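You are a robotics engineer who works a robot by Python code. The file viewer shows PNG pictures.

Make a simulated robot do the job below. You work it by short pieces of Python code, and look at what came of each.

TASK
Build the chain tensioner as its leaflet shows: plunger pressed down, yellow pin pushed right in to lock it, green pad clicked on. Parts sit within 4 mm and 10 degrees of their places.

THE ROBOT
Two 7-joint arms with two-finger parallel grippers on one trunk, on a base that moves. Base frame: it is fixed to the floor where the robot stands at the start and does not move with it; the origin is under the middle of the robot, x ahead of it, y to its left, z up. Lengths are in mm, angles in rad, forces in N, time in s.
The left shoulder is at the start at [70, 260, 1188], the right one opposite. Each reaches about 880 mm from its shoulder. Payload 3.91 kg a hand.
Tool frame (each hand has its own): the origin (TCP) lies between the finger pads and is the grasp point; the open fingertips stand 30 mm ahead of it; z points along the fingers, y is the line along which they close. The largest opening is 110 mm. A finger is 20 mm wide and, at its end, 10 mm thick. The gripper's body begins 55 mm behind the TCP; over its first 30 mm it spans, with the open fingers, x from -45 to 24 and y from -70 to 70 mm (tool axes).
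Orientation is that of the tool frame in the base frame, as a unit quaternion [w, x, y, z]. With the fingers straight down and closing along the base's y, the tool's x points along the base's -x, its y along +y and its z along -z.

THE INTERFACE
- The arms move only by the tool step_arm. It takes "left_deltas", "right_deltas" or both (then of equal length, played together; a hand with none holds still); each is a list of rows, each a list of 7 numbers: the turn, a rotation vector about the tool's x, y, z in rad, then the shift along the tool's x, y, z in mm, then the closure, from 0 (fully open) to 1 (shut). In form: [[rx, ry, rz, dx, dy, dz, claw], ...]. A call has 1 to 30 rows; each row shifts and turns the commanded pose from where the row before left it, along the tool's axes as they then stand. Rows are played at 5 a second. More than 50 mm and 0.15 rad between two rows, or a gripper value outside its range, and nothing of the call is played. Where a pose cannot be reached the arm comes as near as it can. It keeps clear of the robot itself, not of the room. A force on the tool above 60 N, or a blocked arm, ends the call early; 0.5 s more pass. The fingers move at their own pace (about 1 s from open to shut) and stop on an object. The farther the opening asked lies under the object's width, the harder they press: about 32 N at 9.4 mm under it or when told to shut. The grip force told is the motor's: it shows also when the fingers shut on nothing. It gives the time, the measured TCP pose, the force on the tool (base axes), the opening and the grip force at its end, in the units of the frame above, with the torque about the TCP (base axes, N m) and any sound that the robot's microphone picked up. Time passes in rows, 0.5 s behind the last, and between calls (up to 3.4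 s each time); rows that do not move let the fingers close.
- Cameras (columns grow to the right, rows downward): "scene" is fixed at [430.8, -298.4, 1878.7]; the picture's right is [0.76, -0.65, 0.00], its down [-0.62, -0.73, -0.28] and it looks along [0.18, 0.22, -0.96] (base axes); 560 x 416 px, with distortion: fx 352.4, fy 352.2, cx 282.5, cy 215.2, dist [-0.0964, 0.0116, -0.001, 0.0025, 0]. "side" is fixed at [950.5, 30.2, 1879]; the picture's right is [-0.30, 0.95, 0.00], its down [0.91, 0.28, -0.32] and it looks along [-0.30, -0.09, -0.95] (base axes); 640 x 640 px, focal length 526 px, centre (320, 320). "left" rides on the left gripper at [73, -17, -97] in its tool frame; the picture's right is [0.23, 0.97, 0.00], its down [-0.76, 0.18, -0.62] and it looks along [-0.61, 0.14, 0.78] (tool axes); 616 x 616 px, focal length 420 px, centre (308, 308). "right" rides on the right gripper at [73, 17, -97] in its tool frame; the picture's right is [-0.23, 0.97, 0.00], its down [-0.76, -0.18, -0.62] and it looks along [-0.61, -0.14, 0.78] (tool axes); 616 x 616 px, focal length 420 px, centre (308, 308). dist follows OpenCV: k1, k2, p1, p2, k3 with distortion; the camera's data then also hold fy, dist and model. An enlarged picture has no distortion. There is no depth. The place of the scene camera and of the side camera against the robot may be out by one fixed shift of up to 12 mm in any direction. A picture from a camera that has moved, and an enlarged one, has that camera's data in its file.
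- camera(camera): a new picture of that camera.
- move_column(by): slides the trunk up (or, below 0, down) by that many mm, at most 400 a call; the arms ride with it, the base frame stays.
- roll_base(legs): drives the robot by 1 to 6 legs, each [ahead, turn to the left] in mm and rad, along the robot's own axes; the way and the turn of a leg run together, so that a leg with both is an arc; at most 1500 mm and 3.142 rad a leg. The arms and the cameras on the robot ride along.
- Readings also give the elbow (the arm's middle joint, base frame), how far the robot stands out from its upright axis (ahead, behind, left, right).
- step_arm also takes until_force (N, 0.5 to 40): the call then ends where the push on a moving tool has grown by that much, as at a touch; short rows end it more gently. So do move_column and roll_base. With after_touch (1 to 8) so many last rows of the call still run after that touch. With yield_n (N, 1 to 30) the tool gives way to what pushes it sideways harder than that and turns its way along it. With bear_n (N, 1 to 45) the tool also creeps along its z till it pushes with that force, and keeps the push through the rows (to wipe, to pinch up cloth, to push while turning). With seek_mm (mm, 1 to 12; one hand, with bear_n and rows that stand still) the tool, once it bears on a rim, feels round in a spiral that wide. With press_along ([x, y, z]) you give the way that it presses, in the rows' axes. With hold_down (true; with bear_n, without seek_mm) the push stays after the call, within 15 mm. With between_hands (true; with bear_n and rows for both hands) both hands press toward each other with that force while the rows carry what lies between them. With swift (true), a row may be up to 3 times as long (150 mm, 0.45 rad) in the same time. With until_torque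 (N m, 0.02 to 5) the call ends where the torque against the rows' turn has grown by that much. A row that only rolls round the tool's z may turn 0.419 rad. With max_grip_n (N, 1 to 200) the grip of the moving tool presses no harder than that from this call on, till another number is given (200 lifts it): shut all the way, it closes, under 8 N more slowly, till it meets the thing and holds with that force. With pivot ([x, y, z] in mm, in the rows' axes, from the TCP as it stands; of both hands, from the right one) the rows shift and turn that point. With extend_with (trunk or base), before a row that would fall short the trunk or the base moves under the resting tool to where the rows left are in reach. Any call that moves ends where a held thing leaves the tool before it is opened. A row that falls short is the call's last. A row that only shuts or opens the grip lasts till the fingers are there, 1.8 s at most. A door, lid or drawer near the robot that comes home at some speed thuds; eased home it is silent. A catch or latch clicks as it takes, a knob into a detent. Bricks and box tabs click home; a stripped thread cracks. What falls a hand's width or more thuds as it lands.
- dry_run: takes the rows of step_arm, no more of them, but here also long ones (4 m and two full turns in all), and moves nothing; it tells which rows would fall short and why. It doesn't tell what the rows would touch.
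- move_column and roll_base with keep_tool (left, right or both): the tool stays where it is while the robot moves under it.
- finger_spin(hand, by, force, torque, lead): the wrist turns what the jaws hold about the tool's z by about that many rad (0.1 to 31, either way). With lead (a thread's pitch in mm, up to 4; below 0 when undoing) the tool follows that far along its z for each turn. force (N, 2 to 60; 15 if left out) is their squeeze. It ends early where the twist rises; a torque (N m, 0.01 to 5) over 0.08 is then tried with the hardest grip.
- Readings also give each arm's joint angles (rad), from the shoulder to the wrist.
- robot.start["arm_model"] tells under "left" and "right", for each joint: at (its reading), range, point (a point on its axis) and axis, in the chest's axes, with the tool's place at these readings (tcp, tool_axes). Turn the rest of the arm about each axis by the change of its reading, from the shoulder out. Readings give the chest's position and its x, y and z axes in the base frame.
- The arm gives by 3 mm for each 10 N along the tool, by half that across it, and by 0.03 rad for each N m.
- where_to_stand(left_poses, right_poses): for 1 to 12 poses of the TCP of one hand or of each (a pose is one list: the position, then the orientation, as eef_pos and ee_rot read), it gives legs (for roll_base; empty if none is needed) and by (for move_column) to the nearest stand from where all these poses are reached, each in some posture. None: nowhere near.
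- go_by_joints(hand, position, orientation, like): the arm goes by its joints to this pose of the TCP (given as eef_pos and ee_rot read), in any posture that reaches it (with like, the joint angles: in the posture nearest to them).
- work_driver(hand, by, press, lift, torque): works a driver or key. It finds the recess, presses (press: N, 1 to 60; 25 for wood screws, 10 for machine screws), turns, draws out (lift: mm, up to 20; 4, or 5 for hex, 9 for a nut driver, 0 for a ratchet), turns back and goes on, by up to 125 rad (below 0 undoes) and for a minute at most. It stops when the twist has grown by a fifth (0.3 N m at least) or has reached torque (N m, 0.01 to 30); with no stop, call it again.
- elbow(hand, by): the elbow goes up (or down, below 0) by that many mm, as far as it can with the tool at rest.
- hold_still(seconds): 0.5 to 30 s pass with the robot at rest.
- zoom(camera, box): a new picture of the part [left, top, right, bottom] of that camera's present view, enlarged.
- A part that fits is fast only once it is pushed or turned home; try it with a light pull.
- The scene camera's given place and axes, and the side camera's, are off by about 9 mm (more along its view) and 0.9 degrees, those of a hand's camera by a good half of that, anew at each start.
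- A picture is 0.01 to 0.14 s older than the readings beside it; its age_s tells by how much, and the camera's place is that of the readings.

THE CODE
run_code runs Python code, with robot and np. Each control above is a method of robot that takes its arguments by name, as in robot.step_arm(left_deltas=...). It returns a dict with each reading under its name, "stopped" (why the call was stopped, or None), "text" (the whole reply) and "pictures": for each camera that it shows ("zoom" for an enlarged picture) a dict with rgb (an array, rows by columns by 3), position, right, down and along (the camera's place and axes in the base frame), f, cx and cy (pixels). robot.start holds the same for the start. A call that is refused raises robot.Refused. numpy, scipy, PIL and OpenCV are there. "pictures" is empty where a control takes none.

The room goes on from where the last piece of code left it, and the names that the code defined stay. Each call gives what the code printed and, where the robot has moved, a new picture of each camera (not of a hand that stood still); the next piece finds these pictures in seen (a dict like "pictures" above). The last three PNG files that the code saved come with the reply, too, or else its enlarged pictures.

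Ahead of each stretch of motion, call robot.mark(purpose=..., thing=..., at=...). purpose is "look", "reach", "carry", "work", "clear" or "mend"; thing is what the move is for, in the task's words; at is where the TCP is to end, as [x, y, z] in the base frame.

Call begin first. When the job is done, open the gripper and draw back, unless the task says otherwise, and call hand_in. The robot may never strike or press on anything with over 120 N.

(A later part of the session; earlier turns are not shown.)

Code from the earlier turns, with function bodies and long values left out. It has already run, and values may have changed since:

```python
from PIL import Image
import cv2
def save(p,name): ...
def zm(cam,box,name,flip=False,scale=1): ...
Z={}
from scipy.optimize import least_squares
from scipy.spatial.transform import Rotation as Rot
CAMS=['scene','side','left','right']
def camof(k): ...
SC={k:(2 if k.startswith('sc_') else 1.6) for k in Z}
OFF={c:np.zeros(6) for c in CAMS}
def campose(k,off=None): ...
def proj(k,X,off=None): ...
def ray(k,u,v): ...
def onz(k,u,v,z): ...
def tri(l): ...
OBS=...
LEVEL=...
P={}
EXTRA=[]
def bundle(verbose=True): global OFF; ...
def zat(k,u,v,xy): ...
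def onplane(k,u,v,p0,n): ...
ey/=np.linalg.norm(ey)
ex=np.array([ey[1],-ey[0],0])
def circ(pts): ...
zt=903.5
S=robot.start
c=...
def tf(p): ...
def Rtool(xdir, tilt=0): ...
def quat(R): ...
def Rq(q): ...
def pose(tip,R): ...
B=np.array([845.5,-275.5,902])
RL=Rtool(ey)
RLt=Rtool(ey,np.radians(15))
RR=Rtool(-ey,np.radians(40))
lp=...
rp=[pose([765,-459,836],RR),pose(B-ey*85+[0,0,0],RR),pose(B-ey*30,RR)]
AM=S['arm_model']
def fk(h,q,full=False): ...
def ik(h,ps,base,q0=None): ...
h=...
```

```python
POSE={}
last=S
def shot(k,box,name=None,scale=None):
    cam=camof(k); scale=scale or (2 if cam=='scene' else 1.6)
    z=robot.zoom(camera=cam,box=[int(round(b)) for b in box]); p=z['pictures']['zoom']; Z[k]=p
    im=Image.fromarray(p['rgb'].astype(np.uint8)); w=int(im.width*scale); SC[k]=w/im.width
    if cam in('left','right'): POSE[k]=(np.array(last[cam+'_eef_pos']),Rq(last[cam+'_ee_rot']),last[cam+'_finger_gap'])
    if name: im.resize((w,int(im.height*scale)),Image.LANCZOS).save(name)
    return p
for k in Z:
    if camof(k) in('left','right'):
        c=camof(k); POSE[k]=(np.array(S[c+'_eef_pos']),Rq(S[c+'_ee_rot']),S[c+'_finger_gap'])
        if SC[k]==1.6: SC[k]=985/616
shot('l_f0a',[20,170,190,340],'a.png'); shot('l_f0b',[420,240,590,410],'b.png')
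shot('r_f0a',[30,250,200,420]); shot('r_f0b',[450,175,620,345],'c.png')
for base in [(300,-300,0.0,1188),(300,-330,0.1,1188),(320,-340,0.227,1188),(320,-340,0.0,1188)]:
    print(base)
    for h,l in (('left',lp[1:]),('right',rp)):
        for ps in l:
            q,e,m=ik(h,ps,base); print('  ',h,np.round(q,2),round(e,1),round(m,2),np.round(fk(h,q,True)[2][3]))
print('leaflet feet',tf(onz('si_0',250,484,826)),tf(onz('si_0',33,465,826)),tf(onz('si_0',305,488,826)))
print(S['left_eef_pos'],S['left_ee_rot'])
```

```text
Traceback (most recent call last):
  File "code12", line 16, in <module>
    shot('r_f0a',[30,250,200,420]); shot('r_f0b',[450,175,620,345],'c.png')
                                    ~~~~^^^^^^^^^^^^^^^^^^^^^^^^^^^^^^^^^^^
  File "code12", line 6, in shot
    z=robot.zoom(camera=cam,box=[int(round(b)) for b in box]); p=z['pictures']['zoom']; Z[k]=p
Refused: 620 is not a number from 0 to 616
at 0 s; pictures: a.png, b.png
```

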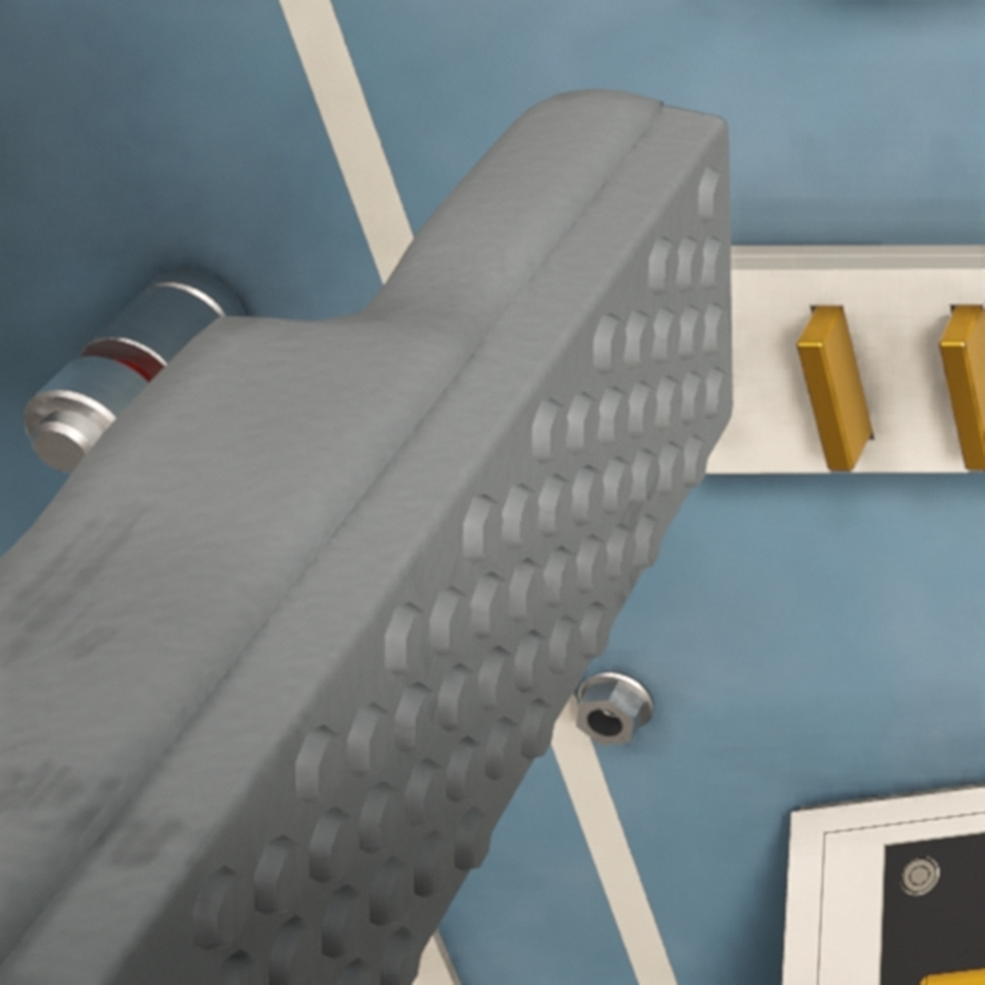

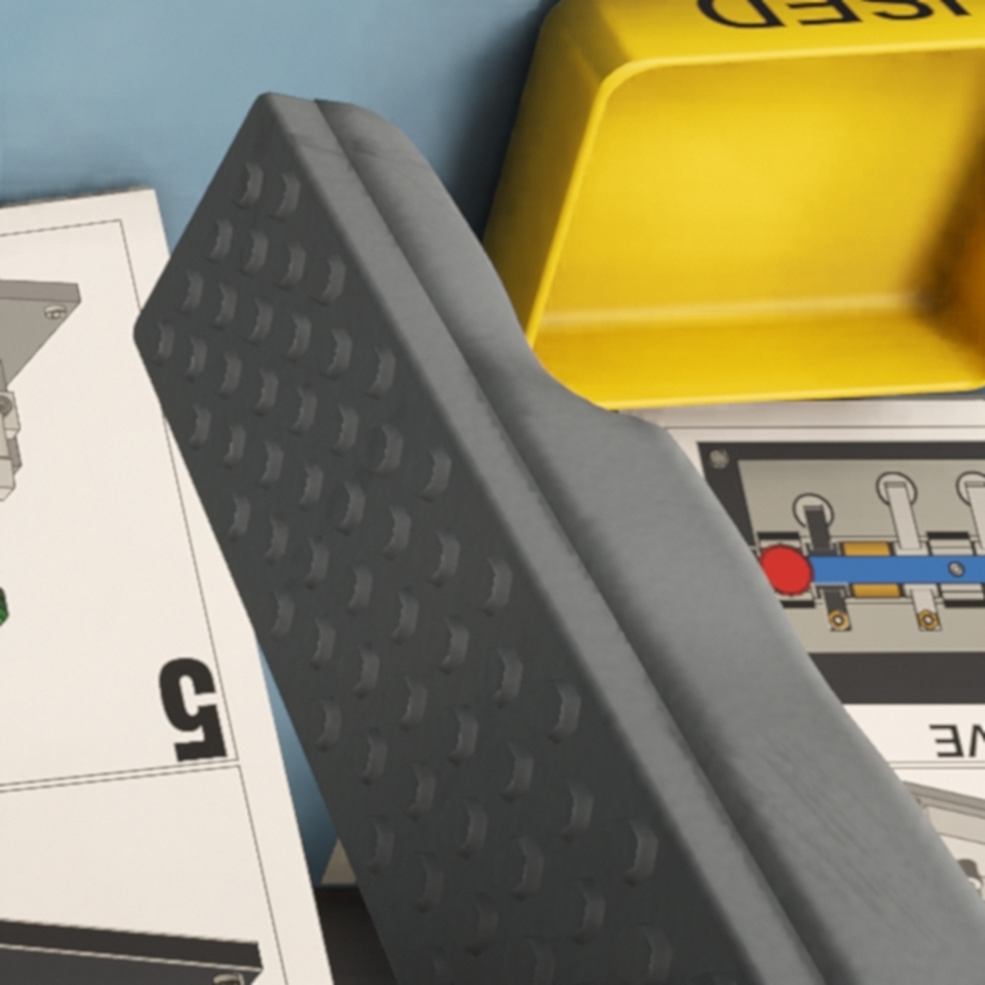

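```python
shot('r_f0a',[30,250,200,420],'a.png'); shot('r_f0b',[445,175,615,345],'b.png')
for base in [(300,-300,0.0,1188),(300,-330,0.1,1188),(320,-340,0.227,1188),(320,-340,0.0,1188)]:
    print(base)
    for h,l in (('left',lp[1:]),('right',rp)):
        for ps in l:
            q,e,m=ik(h,ps,base); print('  ',h,np.round(q,2),round(e,1),round(m,2),np.round(fk(h,q,True)[2][3]))
print('leaflet feet',tf(onz('si_0',250,484,826)),tf(onz('si_0',33,465,826)),tf(onz('si_0',305,488,826)))
print(S['left_eef_pos'],S['left_ee_rot'])
def intool(k,u,v,y):
    p,R,g=POSE[k]; return (onplane(k,u,v,p+R[:,1]*y,R[:,1])-p)@R
print(intool('l_f0a',729,117,-55),intool('l_f0a',733,417,-55),intool('l_f0b',263,91,55),intool('l_f0b',131,334,55))
```

```text
(300, -300, 0.0, 1188)
   left [ 1.86 -0.02 -2.06  1.44 -1.12  0.35  1.7 ] 0.0 0.35 [436. 224.  93.]
   left [ 1.99 -0.03 -2.06  1.46 -1.11  0.47  1.72] 0.0 0.35 [420. 224. 141.]
   left [ 1.68  0.6  -1.89  1.78 -1.04  0.08  1.41] 0.0 0.42 [398. 450.  25.]
   left [ 1.94  0.21 -1.9   1.65 -1.02  0.3   1.74] 0.0 0.44 [424. 311. 126.]
   left [ 1.79  0.21 -1.89  1.64 -1.02  0.17  1.69] 0.0 0.44 [439. 312.  72.]
   left [ 2.04  1.27 -2.57  2.51 -1.12 -0.34  1.32] 2.6 0.0 [195. 617.  35.]
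   right [ 1.33  0.81 -1.63  1.81 -0.91  0.3   0.78] 0.0 0.56 [ 345. -513.  -68.]
   right [ 1.53  0.46 -1.69  1.44 -0.91  0.48  0.87] 0.0 0.55 [ 422. -401.  -17.]
   right [ 1.51  0.37 -1.66  1.46 -0.9   0.4   0.96] 0.0 0.57 [ 433. -369.  -23.]
(300, -330, 0.1, 1188)
   left [ 1.85 -0.09 -2.05  1.36 -1.13  0.37  1.6 ] 0.0 0.31 [434. 199.  89.]
   left [ 1.98 -0.09 -2.06  1.38 -1.12  0.5   1.61] 0.0 0.31 [419. 199. 136.]
   left [ 1.67  0.51 -1.89  1.66 -1.04  0.14  1.3 ] 0.0 0.43 [413. 420.  26.]
   left [ 1.93  0.15 -1.9   1.57 -1.02  0.35  1.64] 0.0 0.44 [428. 287. 124.]
   left [ 1.78  0.15 -1.89  1.56 -1.02  0.22  1.59] 0.0 0.44 [442. 287.  71.]
   left [ 1.75  1.28 -2.13  2.41 -1.27 -0.25  1.2 ] 0.0 0.11 [205. 615.   8.]
   right [ 1.27  0.9  -1.57  1.92 -0.89  0.22  0.86] 0.0 0.58 [ 318. -537.  -75.]
   right [ 1.51  0.56 -1.65  1.55 -0.9   0.39  0.96] 0.0 0.56 [ 405. -436.  -23.]
   right [ 1.49  0.46 -1.63  1.55 -0.89  0.32  1.04] 0.0 0.58 [ 421. -402.  -29.]
(320, -340, 0.227, 1188)
   left [ 1.84 -0.22 -2.02  1.29 -1.14  0.39  1.53] 0.0 0.19 [424. 152.  84.]
   left [ 1.98 -0.21 -2.03  1.32 -1.13  0.52  1.56] 0.0 0.19 [409. 153. 132.]
   left [ 1.67  0.37 -1.9   1.59 -1.03  0.18  1.25] 0.0 0.43 [432. 371.  27.]
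   left [ 1.93  0.02 -1.87  1.52 -1.01  0.38  1.59] 0.0 0.42 [428. 239. 123.]
   left [ 1.78  0.02 -1.87  1.5  -1.02  0.25  1.54] 0.0 0.42 [442. 238.  70.]
   left [ 1.75  1.13 -2.13  2.35 -1.23 -0.22  1.16] 0.0 0.16 [255. 591.  16.]
   right [ 1.14  1.09 -1.46  2.1  -0.86  0.11  0.92] 0.0 0.41 [ 255. -582.  -80.]
   right [ 1.46  0.77 -1.6   1.78 -0.89  0.27  1.06] 0.0 0.58 [ 360. -502.  -32.]
   right [ 1.45  0.66 -1.58  1.78 -0.88  0.2   1.15] 0.0 0.59 [ 386. -467.  -37.]
(320, -340, 0.0, 1188)
   left [ 1.88  0.09 -2.05  1.62 -1.1   0.28  1.75] 0.0 0.36 [436. 268. 101.]
   left [ 2.01  0.09 -2.06  1.65 -1.1   0.41  1.77] 0.0 0.37 [419. 268. 150.]
   left [ 1.68  0.72 -1.89  1.86 -1.05  0.06  1.37] 0.0 0.41 [373. 487.  24.]
   left [ 1.95  0.33 -1.9   1.8  -1.03  0.27  1.76] 0.0 0.44 [414. 354. 128.]
   left [ 1.8   0.33 -1.89  1.79 -1.02  0.13  1.71] 0.0 0.44 [430. 355.  75.]
   left [ 1.4   1.55 -1.74  2.49 -1.36 -0.28  1.14] 0.0 0.02 [107. 638. -12.]
   right [ 1.3   0.76 -1.6   1.89 -0.89  0.2   0.88] 0.0 0.57 [ 355. -497.  -79.]
   right [ 1.51  0.42 -1.66  1.51 -0.9   0.39  0.97] 0.0 0.57 [ 428. -385.  -24.]
   right [ 1.5   0.31 -1.64  1.5  -0.89  0.32  1.04] 0.0 0.58 [ 438. -347.  -29.]
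leaflet feet [ 931.3 -308.7  826. ] [ 931.4 -727.7  826. ] [ 929.8 -203.7  826. ]
[597.8, 158.3, 1207.4] [-0.002, 0.0, 1.0, 0.0]
[  9.539 -55.     26.084] [ -9.308 -55.     26.118] [ 7.769 55.    30.181] [-11.647  55.     30.194]
at 0 s; pictures: a.png, b.png
```

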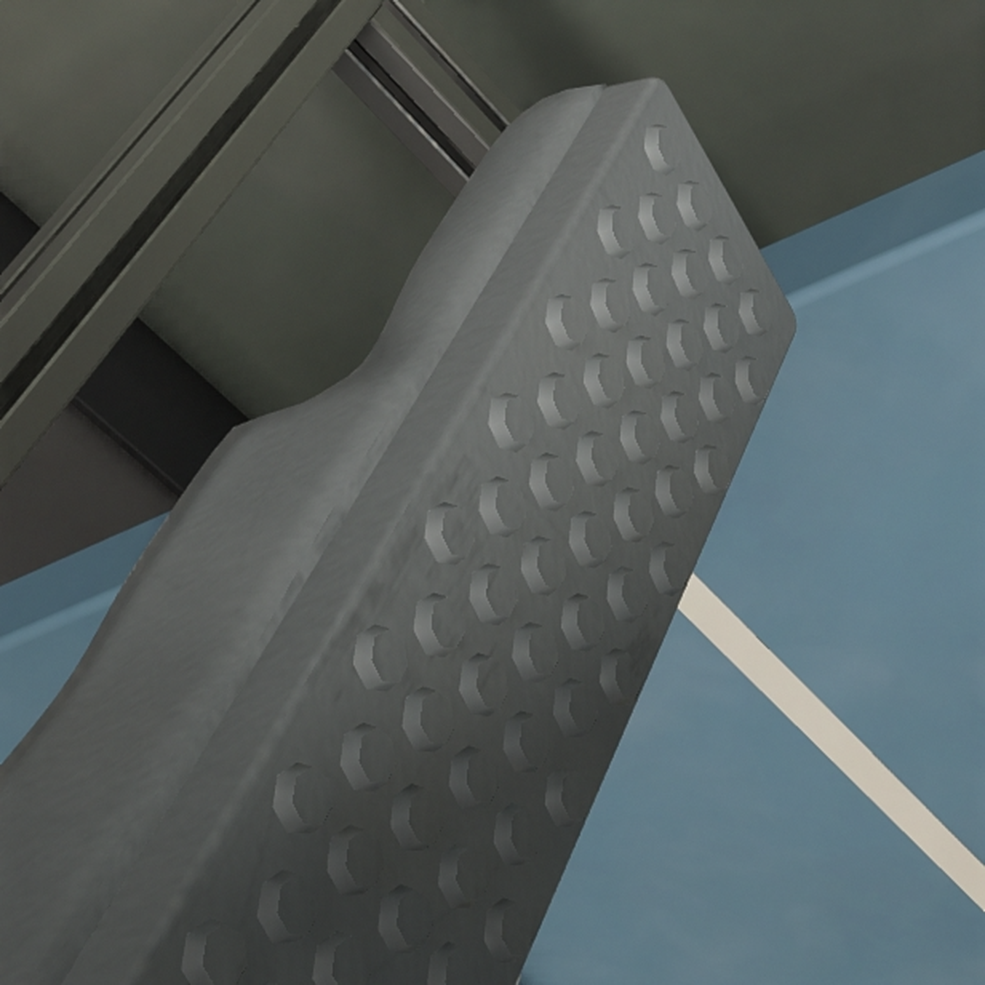

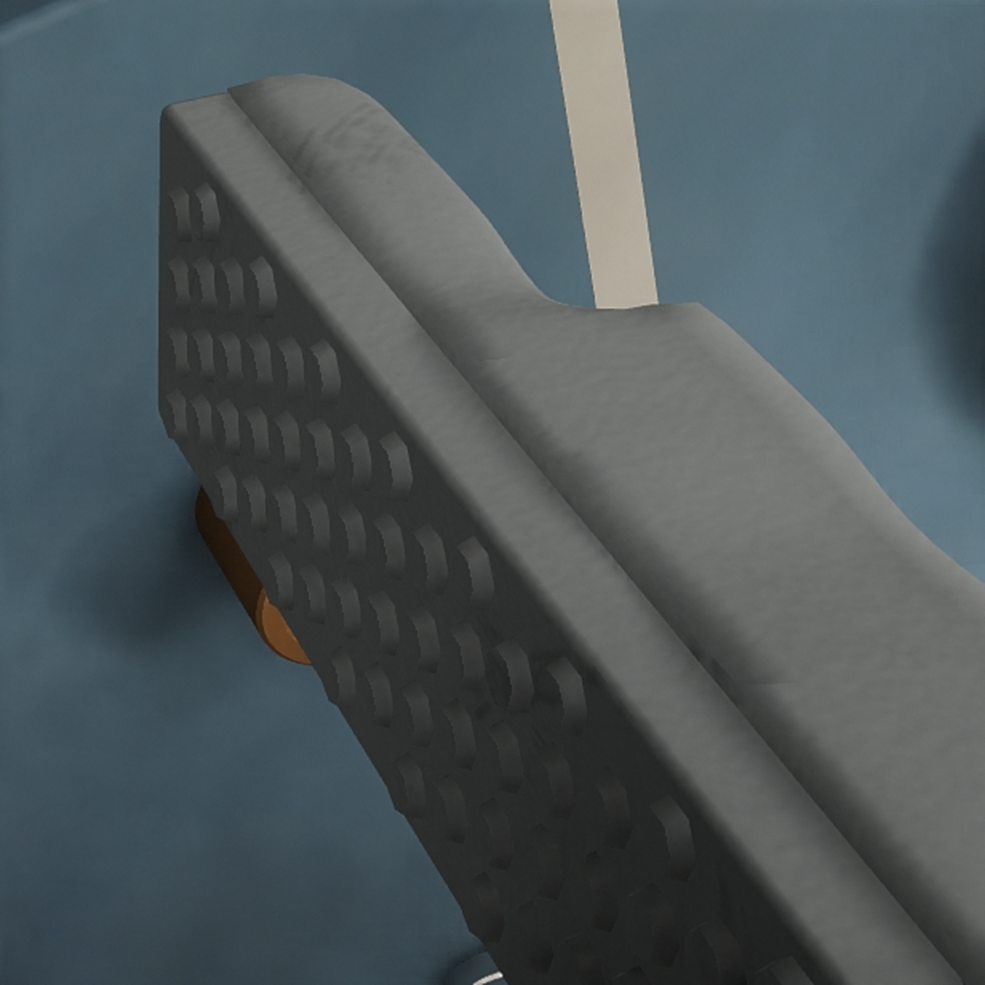

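```python
FING=[('l_f0a',1,-1,729,117),('l_f0a',-1,-1,733,418),('l_f0b',1,1,263,91),('l_f0b',-1,1,131,334),
      ('r_f0a',1,-1,660,75),('r_f0a',-1,-1,799,322),('r_f0b',1,1,161,105),('r_f0b',-1,1,158,417)]
def fing_res(off,pts):
    r=[]
    for k,sx,sy,u,v in FING:
        p,R,g=POSE[k]; X=p+R@np.array([sx*9.8,sy*(g/2+0.3),29.8])
        r+=list((proj(k,X,off)-[u,v])/(0.3*Z[k]['f']*SC[k]/140))
    return r
EXTRA=[fing_res]
bundle(False); print(OFF, np.round(fing_res(OFF,P),1)); print(P['valve'],P['pad'],P['sNR'])
def cur(h): return np.array(last[h+'_eef_pos'],float),Rq(last[h+'_ee_rot'])
CLAW={'left':0.,'right':0.}
def claw(g): return float(np.clip(1-g/110,0,1))
def rows_to(h,target,R1=None,gap=None,via=(),vmax=42,wmax=0.13,n=None,start=None,nmin=2):
    p0,R0=start or cur(h); R1=R0 if R1 is None else R1
    cp=np.array([p0]+[np.array(v,float) for v in via]+[np.array(target,float)])
    t=np.linspace(0,1,400)[:,None,None]; c=np.repeat(cp[None],400,0)
    while c.shape[1]>1: c=c[:,:-1]*(1-t)+c[:,1:]*t
    c=c[:,0]; s=np.r_[0,np.cumsum(np.linalg.norm(np.diff(c,axis=0),axis=1))]; L=s[-1]
    rv=Rot.from_matrix(R0.T@R1).as_rotvec()
    def prof(n):
        w=np.minimum(1,np.minimum(np.arange(n)+.7,n-np.arange(n)-.4)/3); return np.cumsum(w)/w.sum(),w.max()/w.sum()
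    if n is None:
        n=nmin
        while prof(n)[1]*L>vmax or prof(n)[1]*np.linalg.norm(rv)>wmax: n+=1
    c0=CLAW[h]; c1=c0 if gap is None else claw(gap); rows=[]; pp,Rp=p0,R0
    for a in prof(n)[0]:
        p=np.array([np.interp(a*L,s,c[:,i]) for i in range(3)]); R=R0@Rot.from_rotvec(rv*a).as_matrix()
        rows.append([float(x) for x in np.r_[Rot.from_matrix(Rp.T@R).as_rotvec(),Rp.T@(p-pp),np.clip(c0+(c1-c0)*min(1,a*1.6),0,1)]]); pp,Rp=p,R
    return rows
def report(r,hs=('left','right')):
    global last
    last=r
    print('t',r['clock'],'stopped',r['stopped'])
    for h in hs: print(h,r[h+'_eef_pos'],r[h+'_ee_rot'],'F',r[h+'_ft_force'],'T',r[h+'_torque'],'gap',r[h+'_finger_gap'],r[h+'_finger_force'],'q',r[h+'_joint angles'])
    for ln in r['text'].split('\n'):
        if not ln.startswith(('left_','right_','clock','chest axes','stands','trunk')): print('  ',ln)
def play(left=None,right=None,**kw):
    a={}
    if left is not None: a['left_deltas']=left
    if right is not None: a['right_deltas']=right
    r=robot.step_arm(**a,**kw)
    if left is not None: CLAW['left']=left[-1][6]
    if right is not None: CLAW['right']=right[-1][6]
    report(r,[k.split('_')[0] for k in a]); return r
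Rv=Rot.from_rotvec([0,0,-0.1]).as_matrix()@RL
tgt=P['valve']+[0,0,30+35]
rows=rows_to('left',tgt,Rv,gap=32,via=[tgt+[0,0,150]])
print(len(rows),robot.dry_run(left_deltas=rows)['text'])
```

```text
{'scene': array([ 0.002,  0.002, -0.006, -5.706,  2.753, -5.437]), 'side': array([-0.012,  0.005, -0.008,  2.004, -0.96 ,  0.68 ]), 'left': array([-0.009,  0.001,  0.003, -0.338, -0.624, -1.745]), 'right': array([ 0.007, -0.001, -0.001, -0.443, -0.897,  2.451])} [-0.1 -0.5  0.  -0.1  0.3  0.1 -0.1  0.4  0.  -0.8  0.2  0.1 -0.1  0.2 -0.2  0.4]
[578.073 325.11  839.971] [562.421 116.982 835.201] [ 819.571 -329.574  832.822]
14 every row is in reach
at 0 s; pictures: scene, side
```

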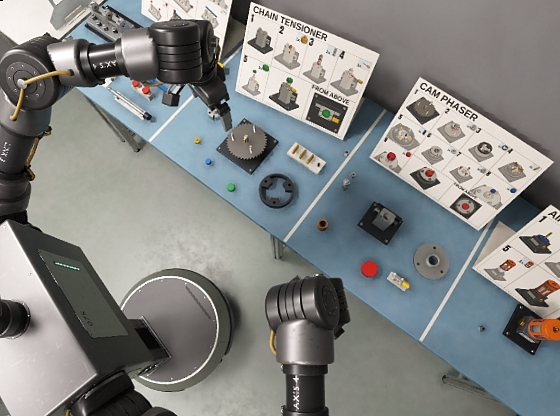

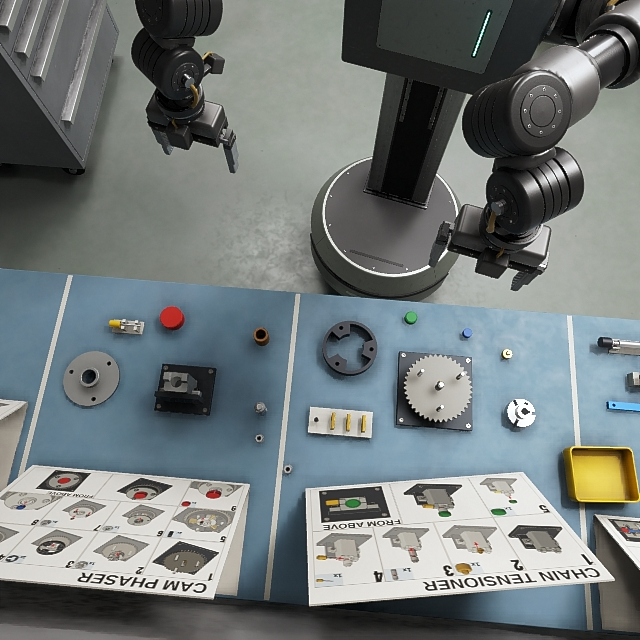

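```python
robot.mark(purpose='reach',thing='brass valve (leaflet step 2)',at=[578,325,863])
r=play(left=rows)
def look(k,X,name=None,size=None,scale=None):
    cam=camof(k); kk=k.split('_')[0]+'_tmp'; p=robot.camera(camera=cam)['pictures'][cam]; Z[kk]=p; SC[kk]=1
    uv=proj(kk,X); H,W=p['rgb'].shape[:2]
    if cam=='scene':
        x=(uv-[p['cx'],p['cy']])/p['f']; r2=x@x; uv=x*(1-0.0964*r2+0.0116*r2*r2)*p['f']+[p['cx'],p['cy']]
    size=size or {'scene':68,'side':106}.get(cam,104)
    l=int(np.clip(uv[0]-size/2,0,W-size)); t=int(np.clip(uv[1]-size/2,0,H-size))
    shot(k,[l,t,l+size,t+size],name,scale); print(k,[l,t,size],'pred',np.round(proj(k,X)))
look('l_v1',P['valve']+[0,0,15],'a.png',size=180)
look('l_v1b',P['blue'],'b.png',size=130)
look('l_v1c',P['pNL'],'c.png',size=130)
```

```text
t 3.4 stopped None
left [578.7, 325.3, 902.1] [0.0, 0.66, 0.751, -0.001] F [0.2, 0.2, -0.6] T [0.01, 0.0, -0.03] gap 32.2 0.1 q [1.847, 0.576, -2.201, 1.517, -1.107, 0.257, 1.054]
   left joints allow a turn about the tool's z of: [4.189, -2.094]
   robot x, y, heading: [-1.8, 1.9, 0.003]
   chest position: [-0.3, 1.2, 1188.7]
l_v1 [215, 133, 180] pred [495. 494.]
l_v1b [151, 272, 130] pred [499. 495.]
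l_v1c [261, 275, 130] pred [495. 498.]
at 3 s; pictures: scene, left, side, a.png, b.png, c.png
```

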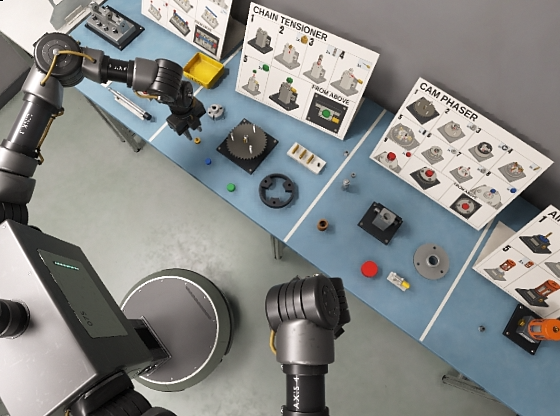

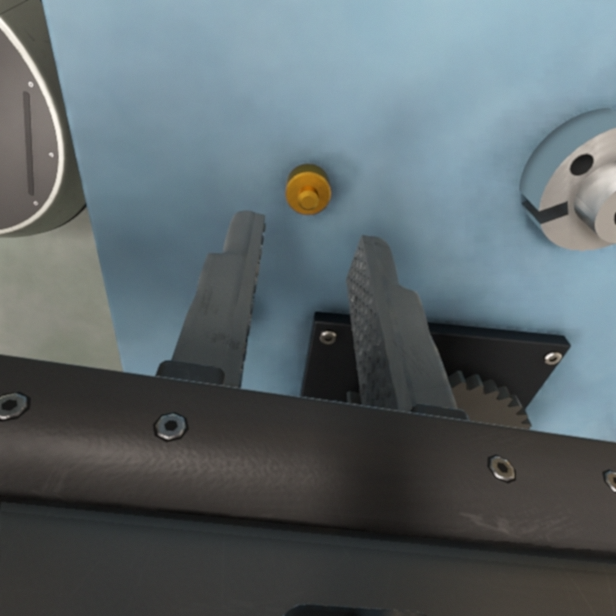

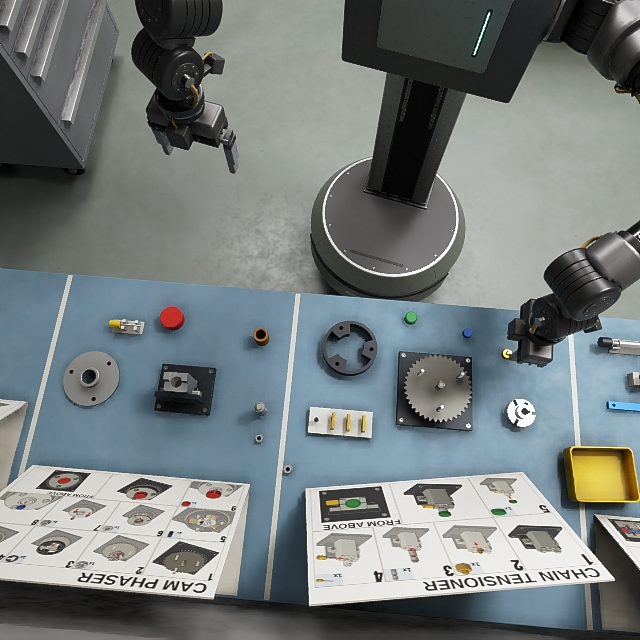

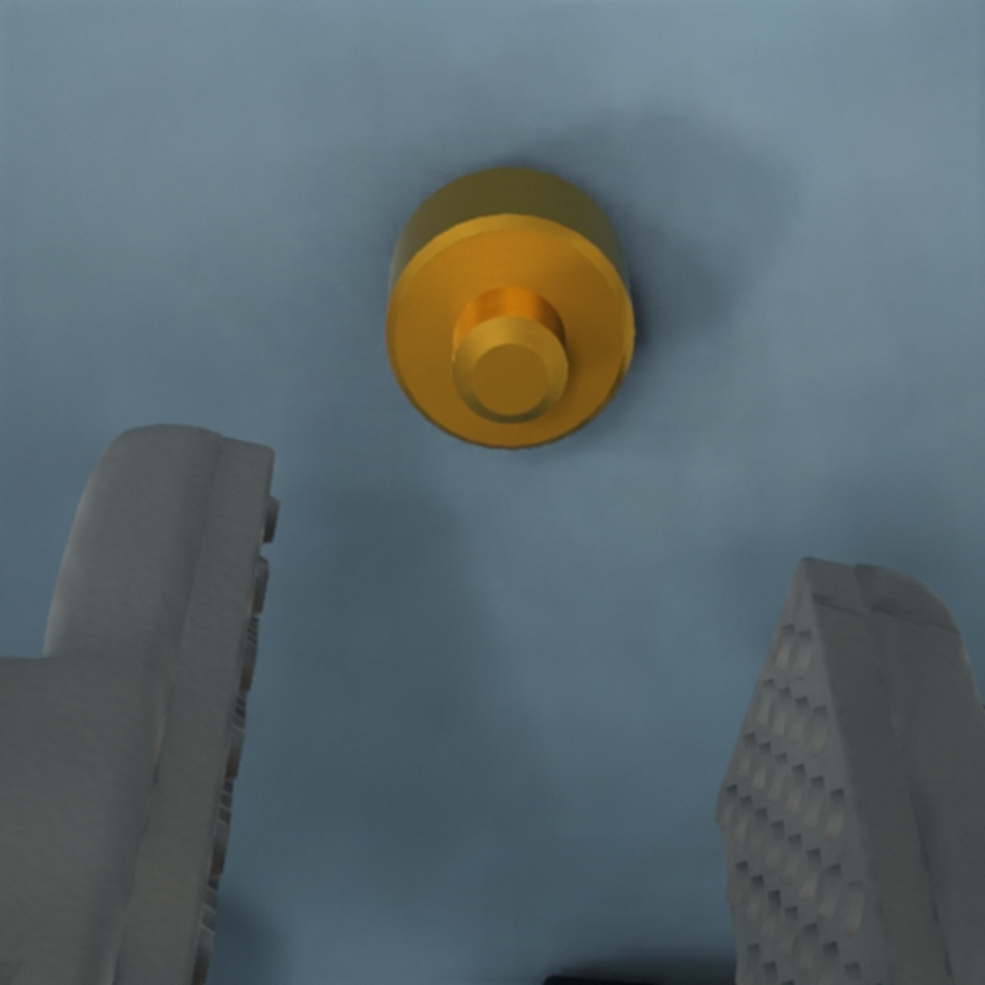

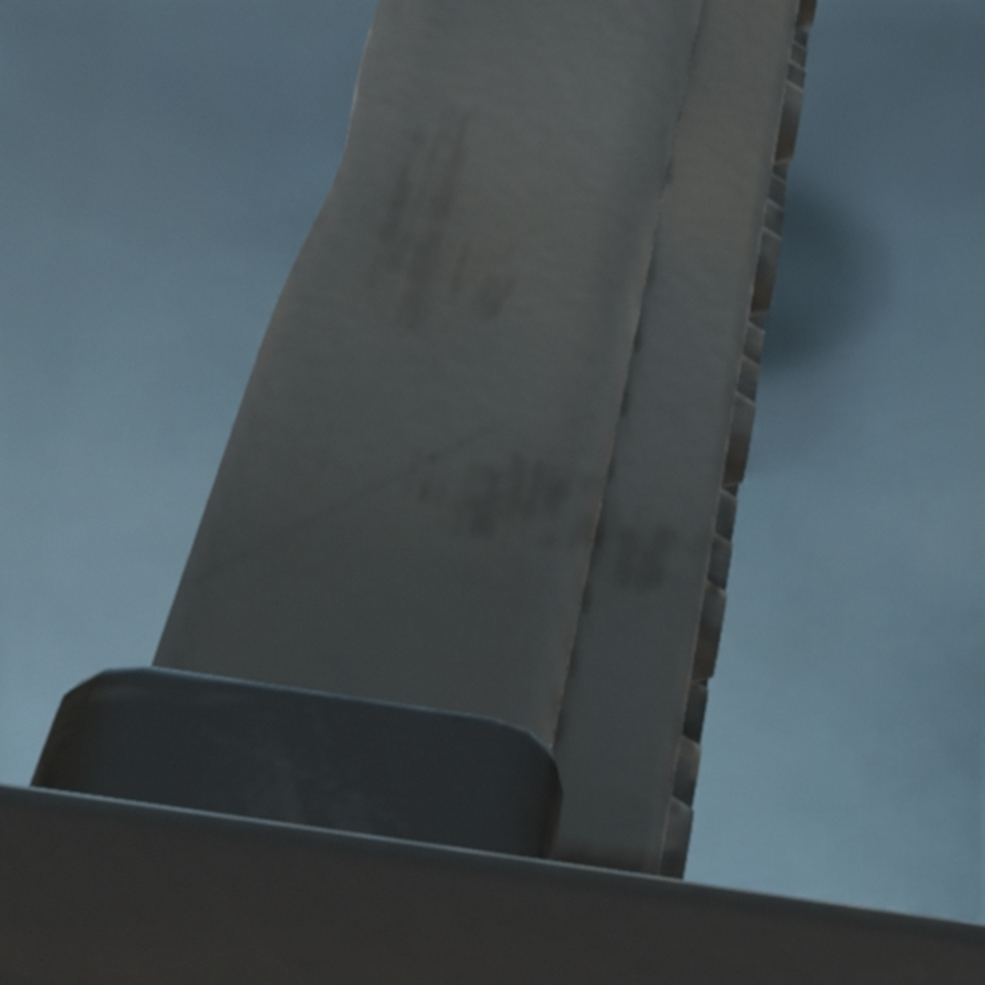

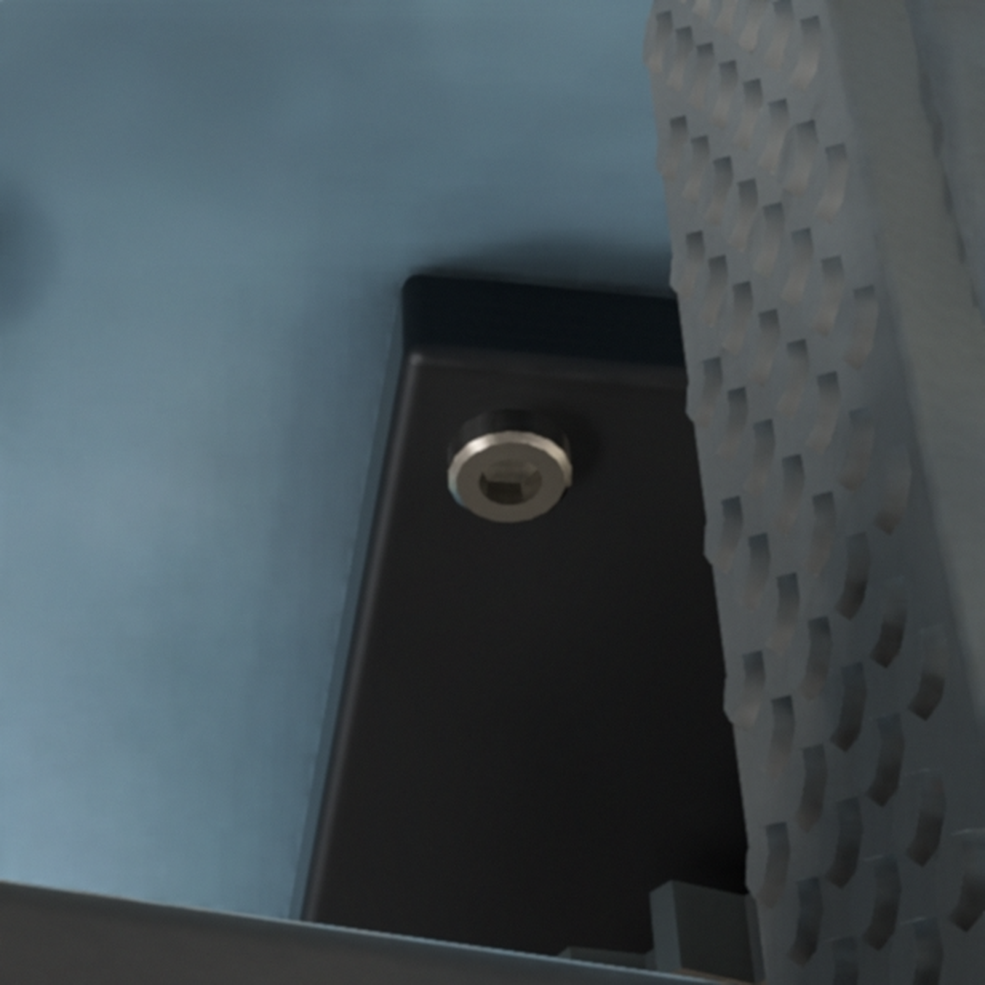

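```python
OBS['valve'].append(('l_v1',511,379)); OBS['pNL'].append(('l_v1c',510,482))
FING+=[('l_v1',1,-1,274,447),('l_v1',1,1,803,555),('l_v1',-1,1,716,808)]
def vid(k): return (camof(k),)+tuple(np.round(POSE[k][0],1)) if k in POSE else None
VOFF={}
def campose(k,off=None,voff=None):
    p=Z[k]; o=(OFF if off is None else off)[camof(k)]
    if '_R' not in p:
        R=np.array([p['right'],p['down'],p['along']]).T; U,_,Vt=np.linalg.svd(R); p['_R']=U@Vt
    R=p['_R']; C=np.array(p['position'])+R@o[3:]; R=R@cv2.Rodrigues(o[:3].copy())[0]
    if voff is not None and vid(k) in voff:
        w=voff[vid(k)]; Q=cv2.Rodrigues(w[:3].copy())[0]; t=POSE[k][0]; C=t+Q@(C-t)+w[3:]; R=Q@R
    return C,R
def bundle(show=None):
    global OFF,VOFF
    names=[n for n in OBS if len(OBS[n])>=2]; keys=sorted({o[0] for n in names for o in OBS[n]})
    views=sorted({vid(k) for k in keys if vid(k)}); nv=len(views); b=24+6*nv
    x0=np.concatenate([OFF[c] for c in CAMS]+[VOFF.get(v,np.zeros(6)) for v in views]+[P[n] if n in P else tri(OBS[n]) for n in names])
    def unpack(x): return {c:x[6*i:6*i+6] for i,c in enumerate(CAMS)},{v:x[24+6*i:30+6*i] for i,v in enumerate(views)},{n:x[b+3*i:b+3+3*i] for i,n in enumerate(names)}
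    def res(x):
        off,vo,pts=unpack(x); r=[]
        cp={k:campose(k,off,vo) for k in keys}
        for n in names:
            for k,u,v in OBS[n]:
                C,R=cp[k]; p=Z[k]; q=(pts[n]-C)@R
                uv=(p['f']*q[:2]/q[2]+[p['cx'],p['cy']])*SC[k]
                r+=list((uv-[u,v])/np.hypot(1.2,0.1*p['f']*SC[k]/q[2]))
        for c in CAMS:
            fixed=c in('scene','side')
            r+=list(off[c][:3]/(0.011 if fixed else 0.006)); r+=list(off[c][3:]/(9 if fixed else 3))
        for v in views: r+=list(vo[v][:3]/0.002)+list(vo[v][3:]/0.4)
        for g in LEVEL:
            zs=np.array([pts[n][2] for n in g]); r+=list((zs-zs.mean())/0.15)
        for f in EXTRA: r+=list(f(off,pts))
        return np.array(r)
    s=least_squares(res,x0,x_scale='jac',max_nfev=15)
    OFF,VOFF,pts=unpack(s.x); P.update(pts)
    sd=np.sqrt(np.diag(np.linalg.inv(s.jac.T@s.jac))); print('cost',round(2*s.cost,1),'dof',len(s.fun)-len(s.x))
    for i,c in enumerate(CAMS): print(c,np.degrees(OFF[c][:3]),OFF[c][3:],'sd',np.degrees(sd[6*i:6*i+3]),sd[6*i+3:6*i+6])
    for v in views: print(v[0],np.array(v[1:]),VOFF[v][:3]*1000,VOFF[v][3:])
    j=0
    for i,n in enumerate(names):
        m=2*len(OBS[n]); rr=s.fun[j:j+m]; j+=m
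        if show is None or n in show or abs(rr).max()>2.5: print(n,np.round(pts[n],1),np.round(sd[b+3*i:b+3+3*i],1),np.round(rr,1))
    print('fingers',np.round(fing_res(OFF,P),1))
bundle(['valve','pad','pNL','sNR','plunger'])
V=P['valve']
print('direct',onz('l_v1',511,379,V[2]))
print('shoulder',zat('l_v1',510,334,onz('l_v1',511,379,V[2])))
for z in (V[2]-8,V[2]-9,V[2]-10): print(z,circ([onz('l_v1',u,v,z) for u,v in [(386,330),(636,332),(510,213),(510,450)]]))
print('stub',circ([onz('l_v1',u,v,V[2]-1.5) for u,v in [(453,369),(569,370),(511,317),(511,423)]]))
for z in (819,820,821,822,823): print(z,np.linalg.norm((onz('l_v1',510,167,z)-onz('l_v1',511,379,V[2]))[:2]))
```

```text
cost 79.7 dof 99
scene [ 0.069  0.142 -0.339] [-5.425  1.875 -6.896] sd [0.22  0.149 0.097] [2.881 4.323 1.511]
side [-0.757  0.246 -0.458] [ 2.758 -0.891 -1.052] sd [0.244 0.119 0.09 ] [2.273 4.449 1.42 ]
left [-0.546  0.158  0.18 ] [-0.731 -1.127 -1.428] sd [0.145 0.137 0.107] [0.411 0.398 0.388]
right [ 0.346 -0.133 -0.028] [-0.18  -1.035  2.518] sd [0.16  0.174 0.112] [0.527 0.447 0.374]
left [578.7 325.3 902.1] [ 0.042  0.217 -0.335] [-0.063 -0.075 -0.027]
left [ 597.8  158.3 1207.4] [ 0.488 -1.14   0.02 ] [0.137 0.059 0.037]
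right [ 489.9 -325.2 1120.9] [-0.434  0.776  0.504] [-0.059  0.009 -0.025]
sNR [ 821.  -330.3  831.1] [1.2 1.1 0.8] [ 0.3 -0.3  0.   0.  -0.1 -0.3]
plunger [ 842.2 -115.3  880.6] [0.9 0.9 0.8] [ 0.8  0.4  0.8 -0.  -0.1  0.1]
valve [578.6 326.4 837.8] [0.4 0.5 0.9] [0.4 0.8 0.5 0.  0.2 0.1 0.1 0.1]
pad [563.  117.4 833.4] [0.5 0.6 1.1] [-0.8  0.6  0.2  0.  -0.2  0.4]
pNL [618.1 251.9 831.1] [0.5 0.6 0.8] [ 0.7 -1.   0.3 -0.1 -0.2 -0.4 -0.1 -0.1]
fingers [ 0.   0.8  0.1  1.3  1.1  1.4  0.6  1.6 -0.1 -0.7  0.2  0.2 -0.1  0.2 -0.1  0.4  1.1 -1.6 -1.4 -1.6 -1.5 -2.2]
direct [578.653 326.432 837.81 ]
shoulder [578.603 326.413 829.696]
829.8098577470437 (array([578.704, 326.366]), np.float64(19.593137015255355), array([-0., -0.,  0.,  0.]))
828.8098577470437 (array([578.862, 325.952]), np.float64(19.707981205133713), array([-0., -0.,  0.,  0.]))
827.8098577470437 (array([579.021, 325.537]), np.float64(19.82282539491046), array([-0., -0.,  0.,  0.]))
stub (array([578.668, 326.405]), np.float64(8.726347479454688), array([ 0.06,  0.06, -0.06, -0.05]))
819 9.27172742745718
820 9.637545062210984
821 10.00336298284096
822 10.36918115909044
823 10.734999564827248
at 3 s; pictures: none, as the robot has not moved
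```

```python
for k in ['l_f0a','l_valve','l_v1','l_v1c','r_f0a']:
    p,R,g=POSE[k]; print(k,(Z[k]['position']-p)@R, (R.T@np.array([Z[k]['right'],Z[k]['down'],Z[k]['along']]).T).T.ravel())
print(last['text'])
for rr in (S,last):
    a,b=fk('left',rr['left_joint angles']); print(np.array(rr['chest position'])+np.array(rr['chest axes']).T@a, rr['left_eef_pos'])
a=S['pictures']['left']['rgb']; b=seen['left']['rgb']
Image.fromarray(np.vstack([a[380:500,130:540],b[380:500,130:540]])).resize((1230,720),Image.LANCZOS).save('a.png')
```

```text
l_f0a [ 74.089 -17.1   -97.004] [ 0.226  0.974  0.    -0.76   0.176 -0.626 -0.61   0.141  0.78 ]
l_valve [ 74.089 -17.1   -97.004] [ 0.226  0.974  0.    -0.76   0.176 -0.626 -0.61   0.141  0.78 ]
l_v1 [ 72.989 -16.591 -97.972] [ 0.227  0.974  0.    -0.762  0.178 -0.622 -0.606  0.141  0.783]
l_v1c [ 72.989 -16.591 -97.972] [ 0.227  0.974  0.    -0.762  0.178 -0.622 -0.606  0.141  0.783]
r_f0a [ 73.193  18.3   -96.654] [-0.226  0.974 -0.    -0.761 -0.177 -0.624 -0.608 -0.141  0.781]
clock: 3.4
left_eef_pos: [578.7, 325.3, 902.1]
left_ee_rot: [0.0, 0.66, 0.751, -0.001]
left_ft_force: [0.2, 0.2, -0.6]
left_torque: [0.01, 0.0, -0.03]
left_finger_gap: 32.2
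left_finger_force: 0.1
left_joint angles: [1.847, 0.576, -2.201, 1.517, -1.107, 0.257, 1.054]
left_elbow: [395.3, 444.0, 1263.0]
right_eef_pos: [490.1, -325.0, 1120.8]
right_ee_rot: [-0.001, 0.0, 1.0, 0.0]
right_ft_force: [-0.7, -0.4, 0.0]
right_torque: [0.03, -0.04, -0.04]
right_finger_gap: 110.0
right_finger_force: 0.1
right_joint angles: [2.309, 0.705, -2.046, 1.857, -1.459, 0.529, 2.618]
right_elbow: [308.6, -483.6, 1385.6]
left joints allow a turn about the tool's z of: [4.189, -2.094]
trunk travel left (down, up): [-698.0, 242.0]
robot x, y, heading: [-1.8, 1.9, 0.003]
stands out: [637.0, 284.0, 530.0, 563.0]
chest position: [-0.3, 1.2, 1188.7]
chest axes: [[1.0, 0.0, -0.0002], [0.0, 1.0, -0.0002], [0.0002, 0.0002, 1.0]]
[ 597.356  158.827 1207.307] [597.8, 158.3, 1207.4]
[577.492 325.995 903.452] [578.7, 325.3, 902.1]
at 3 s; pictures: a.png
```

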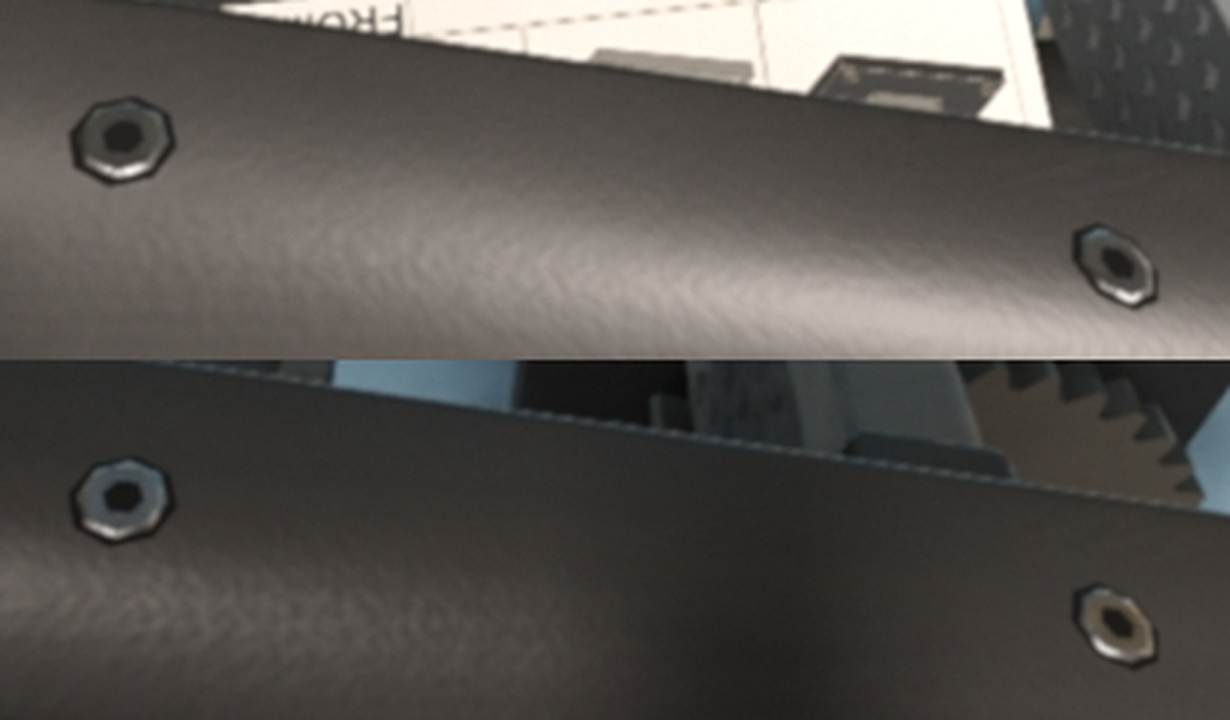

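```python
def orth(M): U,_,Vt=np.linalg.svd(M); return U@Vt
NOM={'left':(np.array([73.06,-16.96,-97.3]),orth(np.array([[0.2262,0.9741,0],[-0.7621,0.177,-0.6228],[-0.6067,0.1409,0.7824]]).T)),
     'right':(np.array([73.06,16.96,-97.3]),orth(np.array([[-0.2262,0.9741,0],[-0.7621,-0.177,-0.6228],[-0.6067,-0.1409,0.7824]]).T))}
def toolfrom(p,h):
    Rc=orth(np.array([p['right'],p['down'],p['along']]).T); R=Rc@NOM[h][1].T; return np.array(p['position'])-R@NOM[h][0],R
for k in list(POSE): POSE[k]=toolfrom(Z[k],camof(k))+(POSE[k][2],)
def shot(k,box,name=None,scale=None):
    cam=camof(k); scale=scale or (2 if cam=='scene' else 1.6)
    z=robot.zoom(camera=cam,box=[int(round(b)) for b in box]); p=z['pictures']['zoom']; Z[k]=p
    im=Image.fromarray(p['rgb'].astype(np.uint8)); w=int(im.width*scale); SC[k]=w/im.width
    if cam in('left','right'): POSE[k]=toolfrom(p,cam)+(last[cam+'_finger_gap'],)
    if name: im.resize((w,int(im.height*scale)),Image.LANCZOS).save(name)
    return p
def cur(h): return toolfrom(robot.camera(camera=h)['pictures'][h],h)
print('right now',cur('right')[0],'start',POSE['r_f0a'][0]); print('left',cur('left'),POSE['l_f0a'][0])
VOFF={}
bundle(['valve','pad','pNL','sNR','plunger'])
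V=P['valve']; p,R=cur('left'); print('valve in tool',(onz('l_v1',511,379,V[2])-p)@R)
```

```text
right now [ 490.15  -323.702 1120.3  ] start [ 489.958 -323.898 1120.405]
left (array([579.123, 325.375, 902.713]), array([[-0.129,  0.992, -0.002],
       [ 0.992,  0.129, -0.001],
       [-0.001, -0.002, -1.   ]])) [ 597.147  158.178 1207.393]
cost 64.0 dof 99
scene [ 0.133  0.099 -0.312] [-5.233  2.489 -5.553] sd [0.22  0.149 0.098] [2.876 4.317 1.512]
side [-0.769  0.312 -0.427] [ 2.389 -1.269 -0.022] sd [0.244 0.119 0.09 ] [2.268 4.446 1.419]
left [-0.592  0.138  0.246] [-0.5   -1.313 -1.807] sd [0.145 0.137 0.107] [0.411 0.398 0.388]
right [ 0.32  -0.133 -0.013] [ 1.082 -1.537  2.726] sd [0.16  0.174 0.112] [0.527 0.448 0.374]
left [579.1 325.4 902.7] [-0.043  0.162 -0.175] [-0.055 -0.093  0.   ]
left [ 597.1  158.2 1207.4] [ 0.911 -1.255  0.519] [ 0.169  0.113 -0.022]
right [ 490.  -323.9 1120.4] [-0.502  0.744  0.288] [-0.097 -0.024  0.012]
sNR [ 820.3 -329.2  831.7] [1.2 1.1 0.8] [ 0.3 -0.2  0.   0.1 -0.1 -0.4]
plunger [ 841.6 -114.6  881.2] [0.9 0.9 0.8] [ 0.9  0.4  0.8 -0.1 -0.   0.1]
valve [578.6 326.8 838.4] [0.4 0.5 0.9] [0.4 0.7 0.6 0.1 0.1 0.1 0.  0.1]
pad [562.9 118.1 834. ] [0.5 0.6 1.1] [-1.   0.7  0.  -0.  -0.2  0.5]
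pNL [618.1 252.4 831.7] [0.5 0.6 0.8] [ 0.8 -1.   0.3 -0.  -0.2 -0.5 -0.1 -0.1]
fingers [-0.5 -0.4 -0.5  0.2  0.5  0.1  0.1  0.6  0.1 -0.7  0.3  0.3 -0.1  0.1 -0.1  0.4  1.7  0.1 -0.7 -0.2 -0.7 -0.9]
valve in tool [ 1.617 -0.107 64.269]
at 3 s; pictures: none, as the robot has not moved
```

```python
r=play(left=rows_to('left',[V[0],V[1],861.6],Rv,gap=23,vmax=14))
print(cur('left'))
look('l_v2',V,'a.png',size=150)
```

```text
t 5.0 stopped None
left [580.5, 326.4, 863.1] [0.001, 0.662, 0.749, 0.001] F [-1.1, 0.2, 0.4] T [-0.02, -0.02, -0.01] gap 23.8 0.0 q [1.763, 0.569, -2.204, 1.477, -1.056, 0.206, 1.037]
   left joints allow a turn about the tool's z of: [4.189, -2.094]
   robot x, y, heading: [-1.8, 1.9, 0.003]
   chest position: [-0.2, 1.0, 1188.7]
(array([579.901, 324.356, 862.248]), array([[-0.127,  0.992,  0.002],
       [ 0.992,  0.127, -0.001],
       [-0.002,  0.002, -1.   ]]))
l_v2 [232, 176, 150] pred [493. 495.]
at 5 s; pictures: scene, left, side, a.png
```

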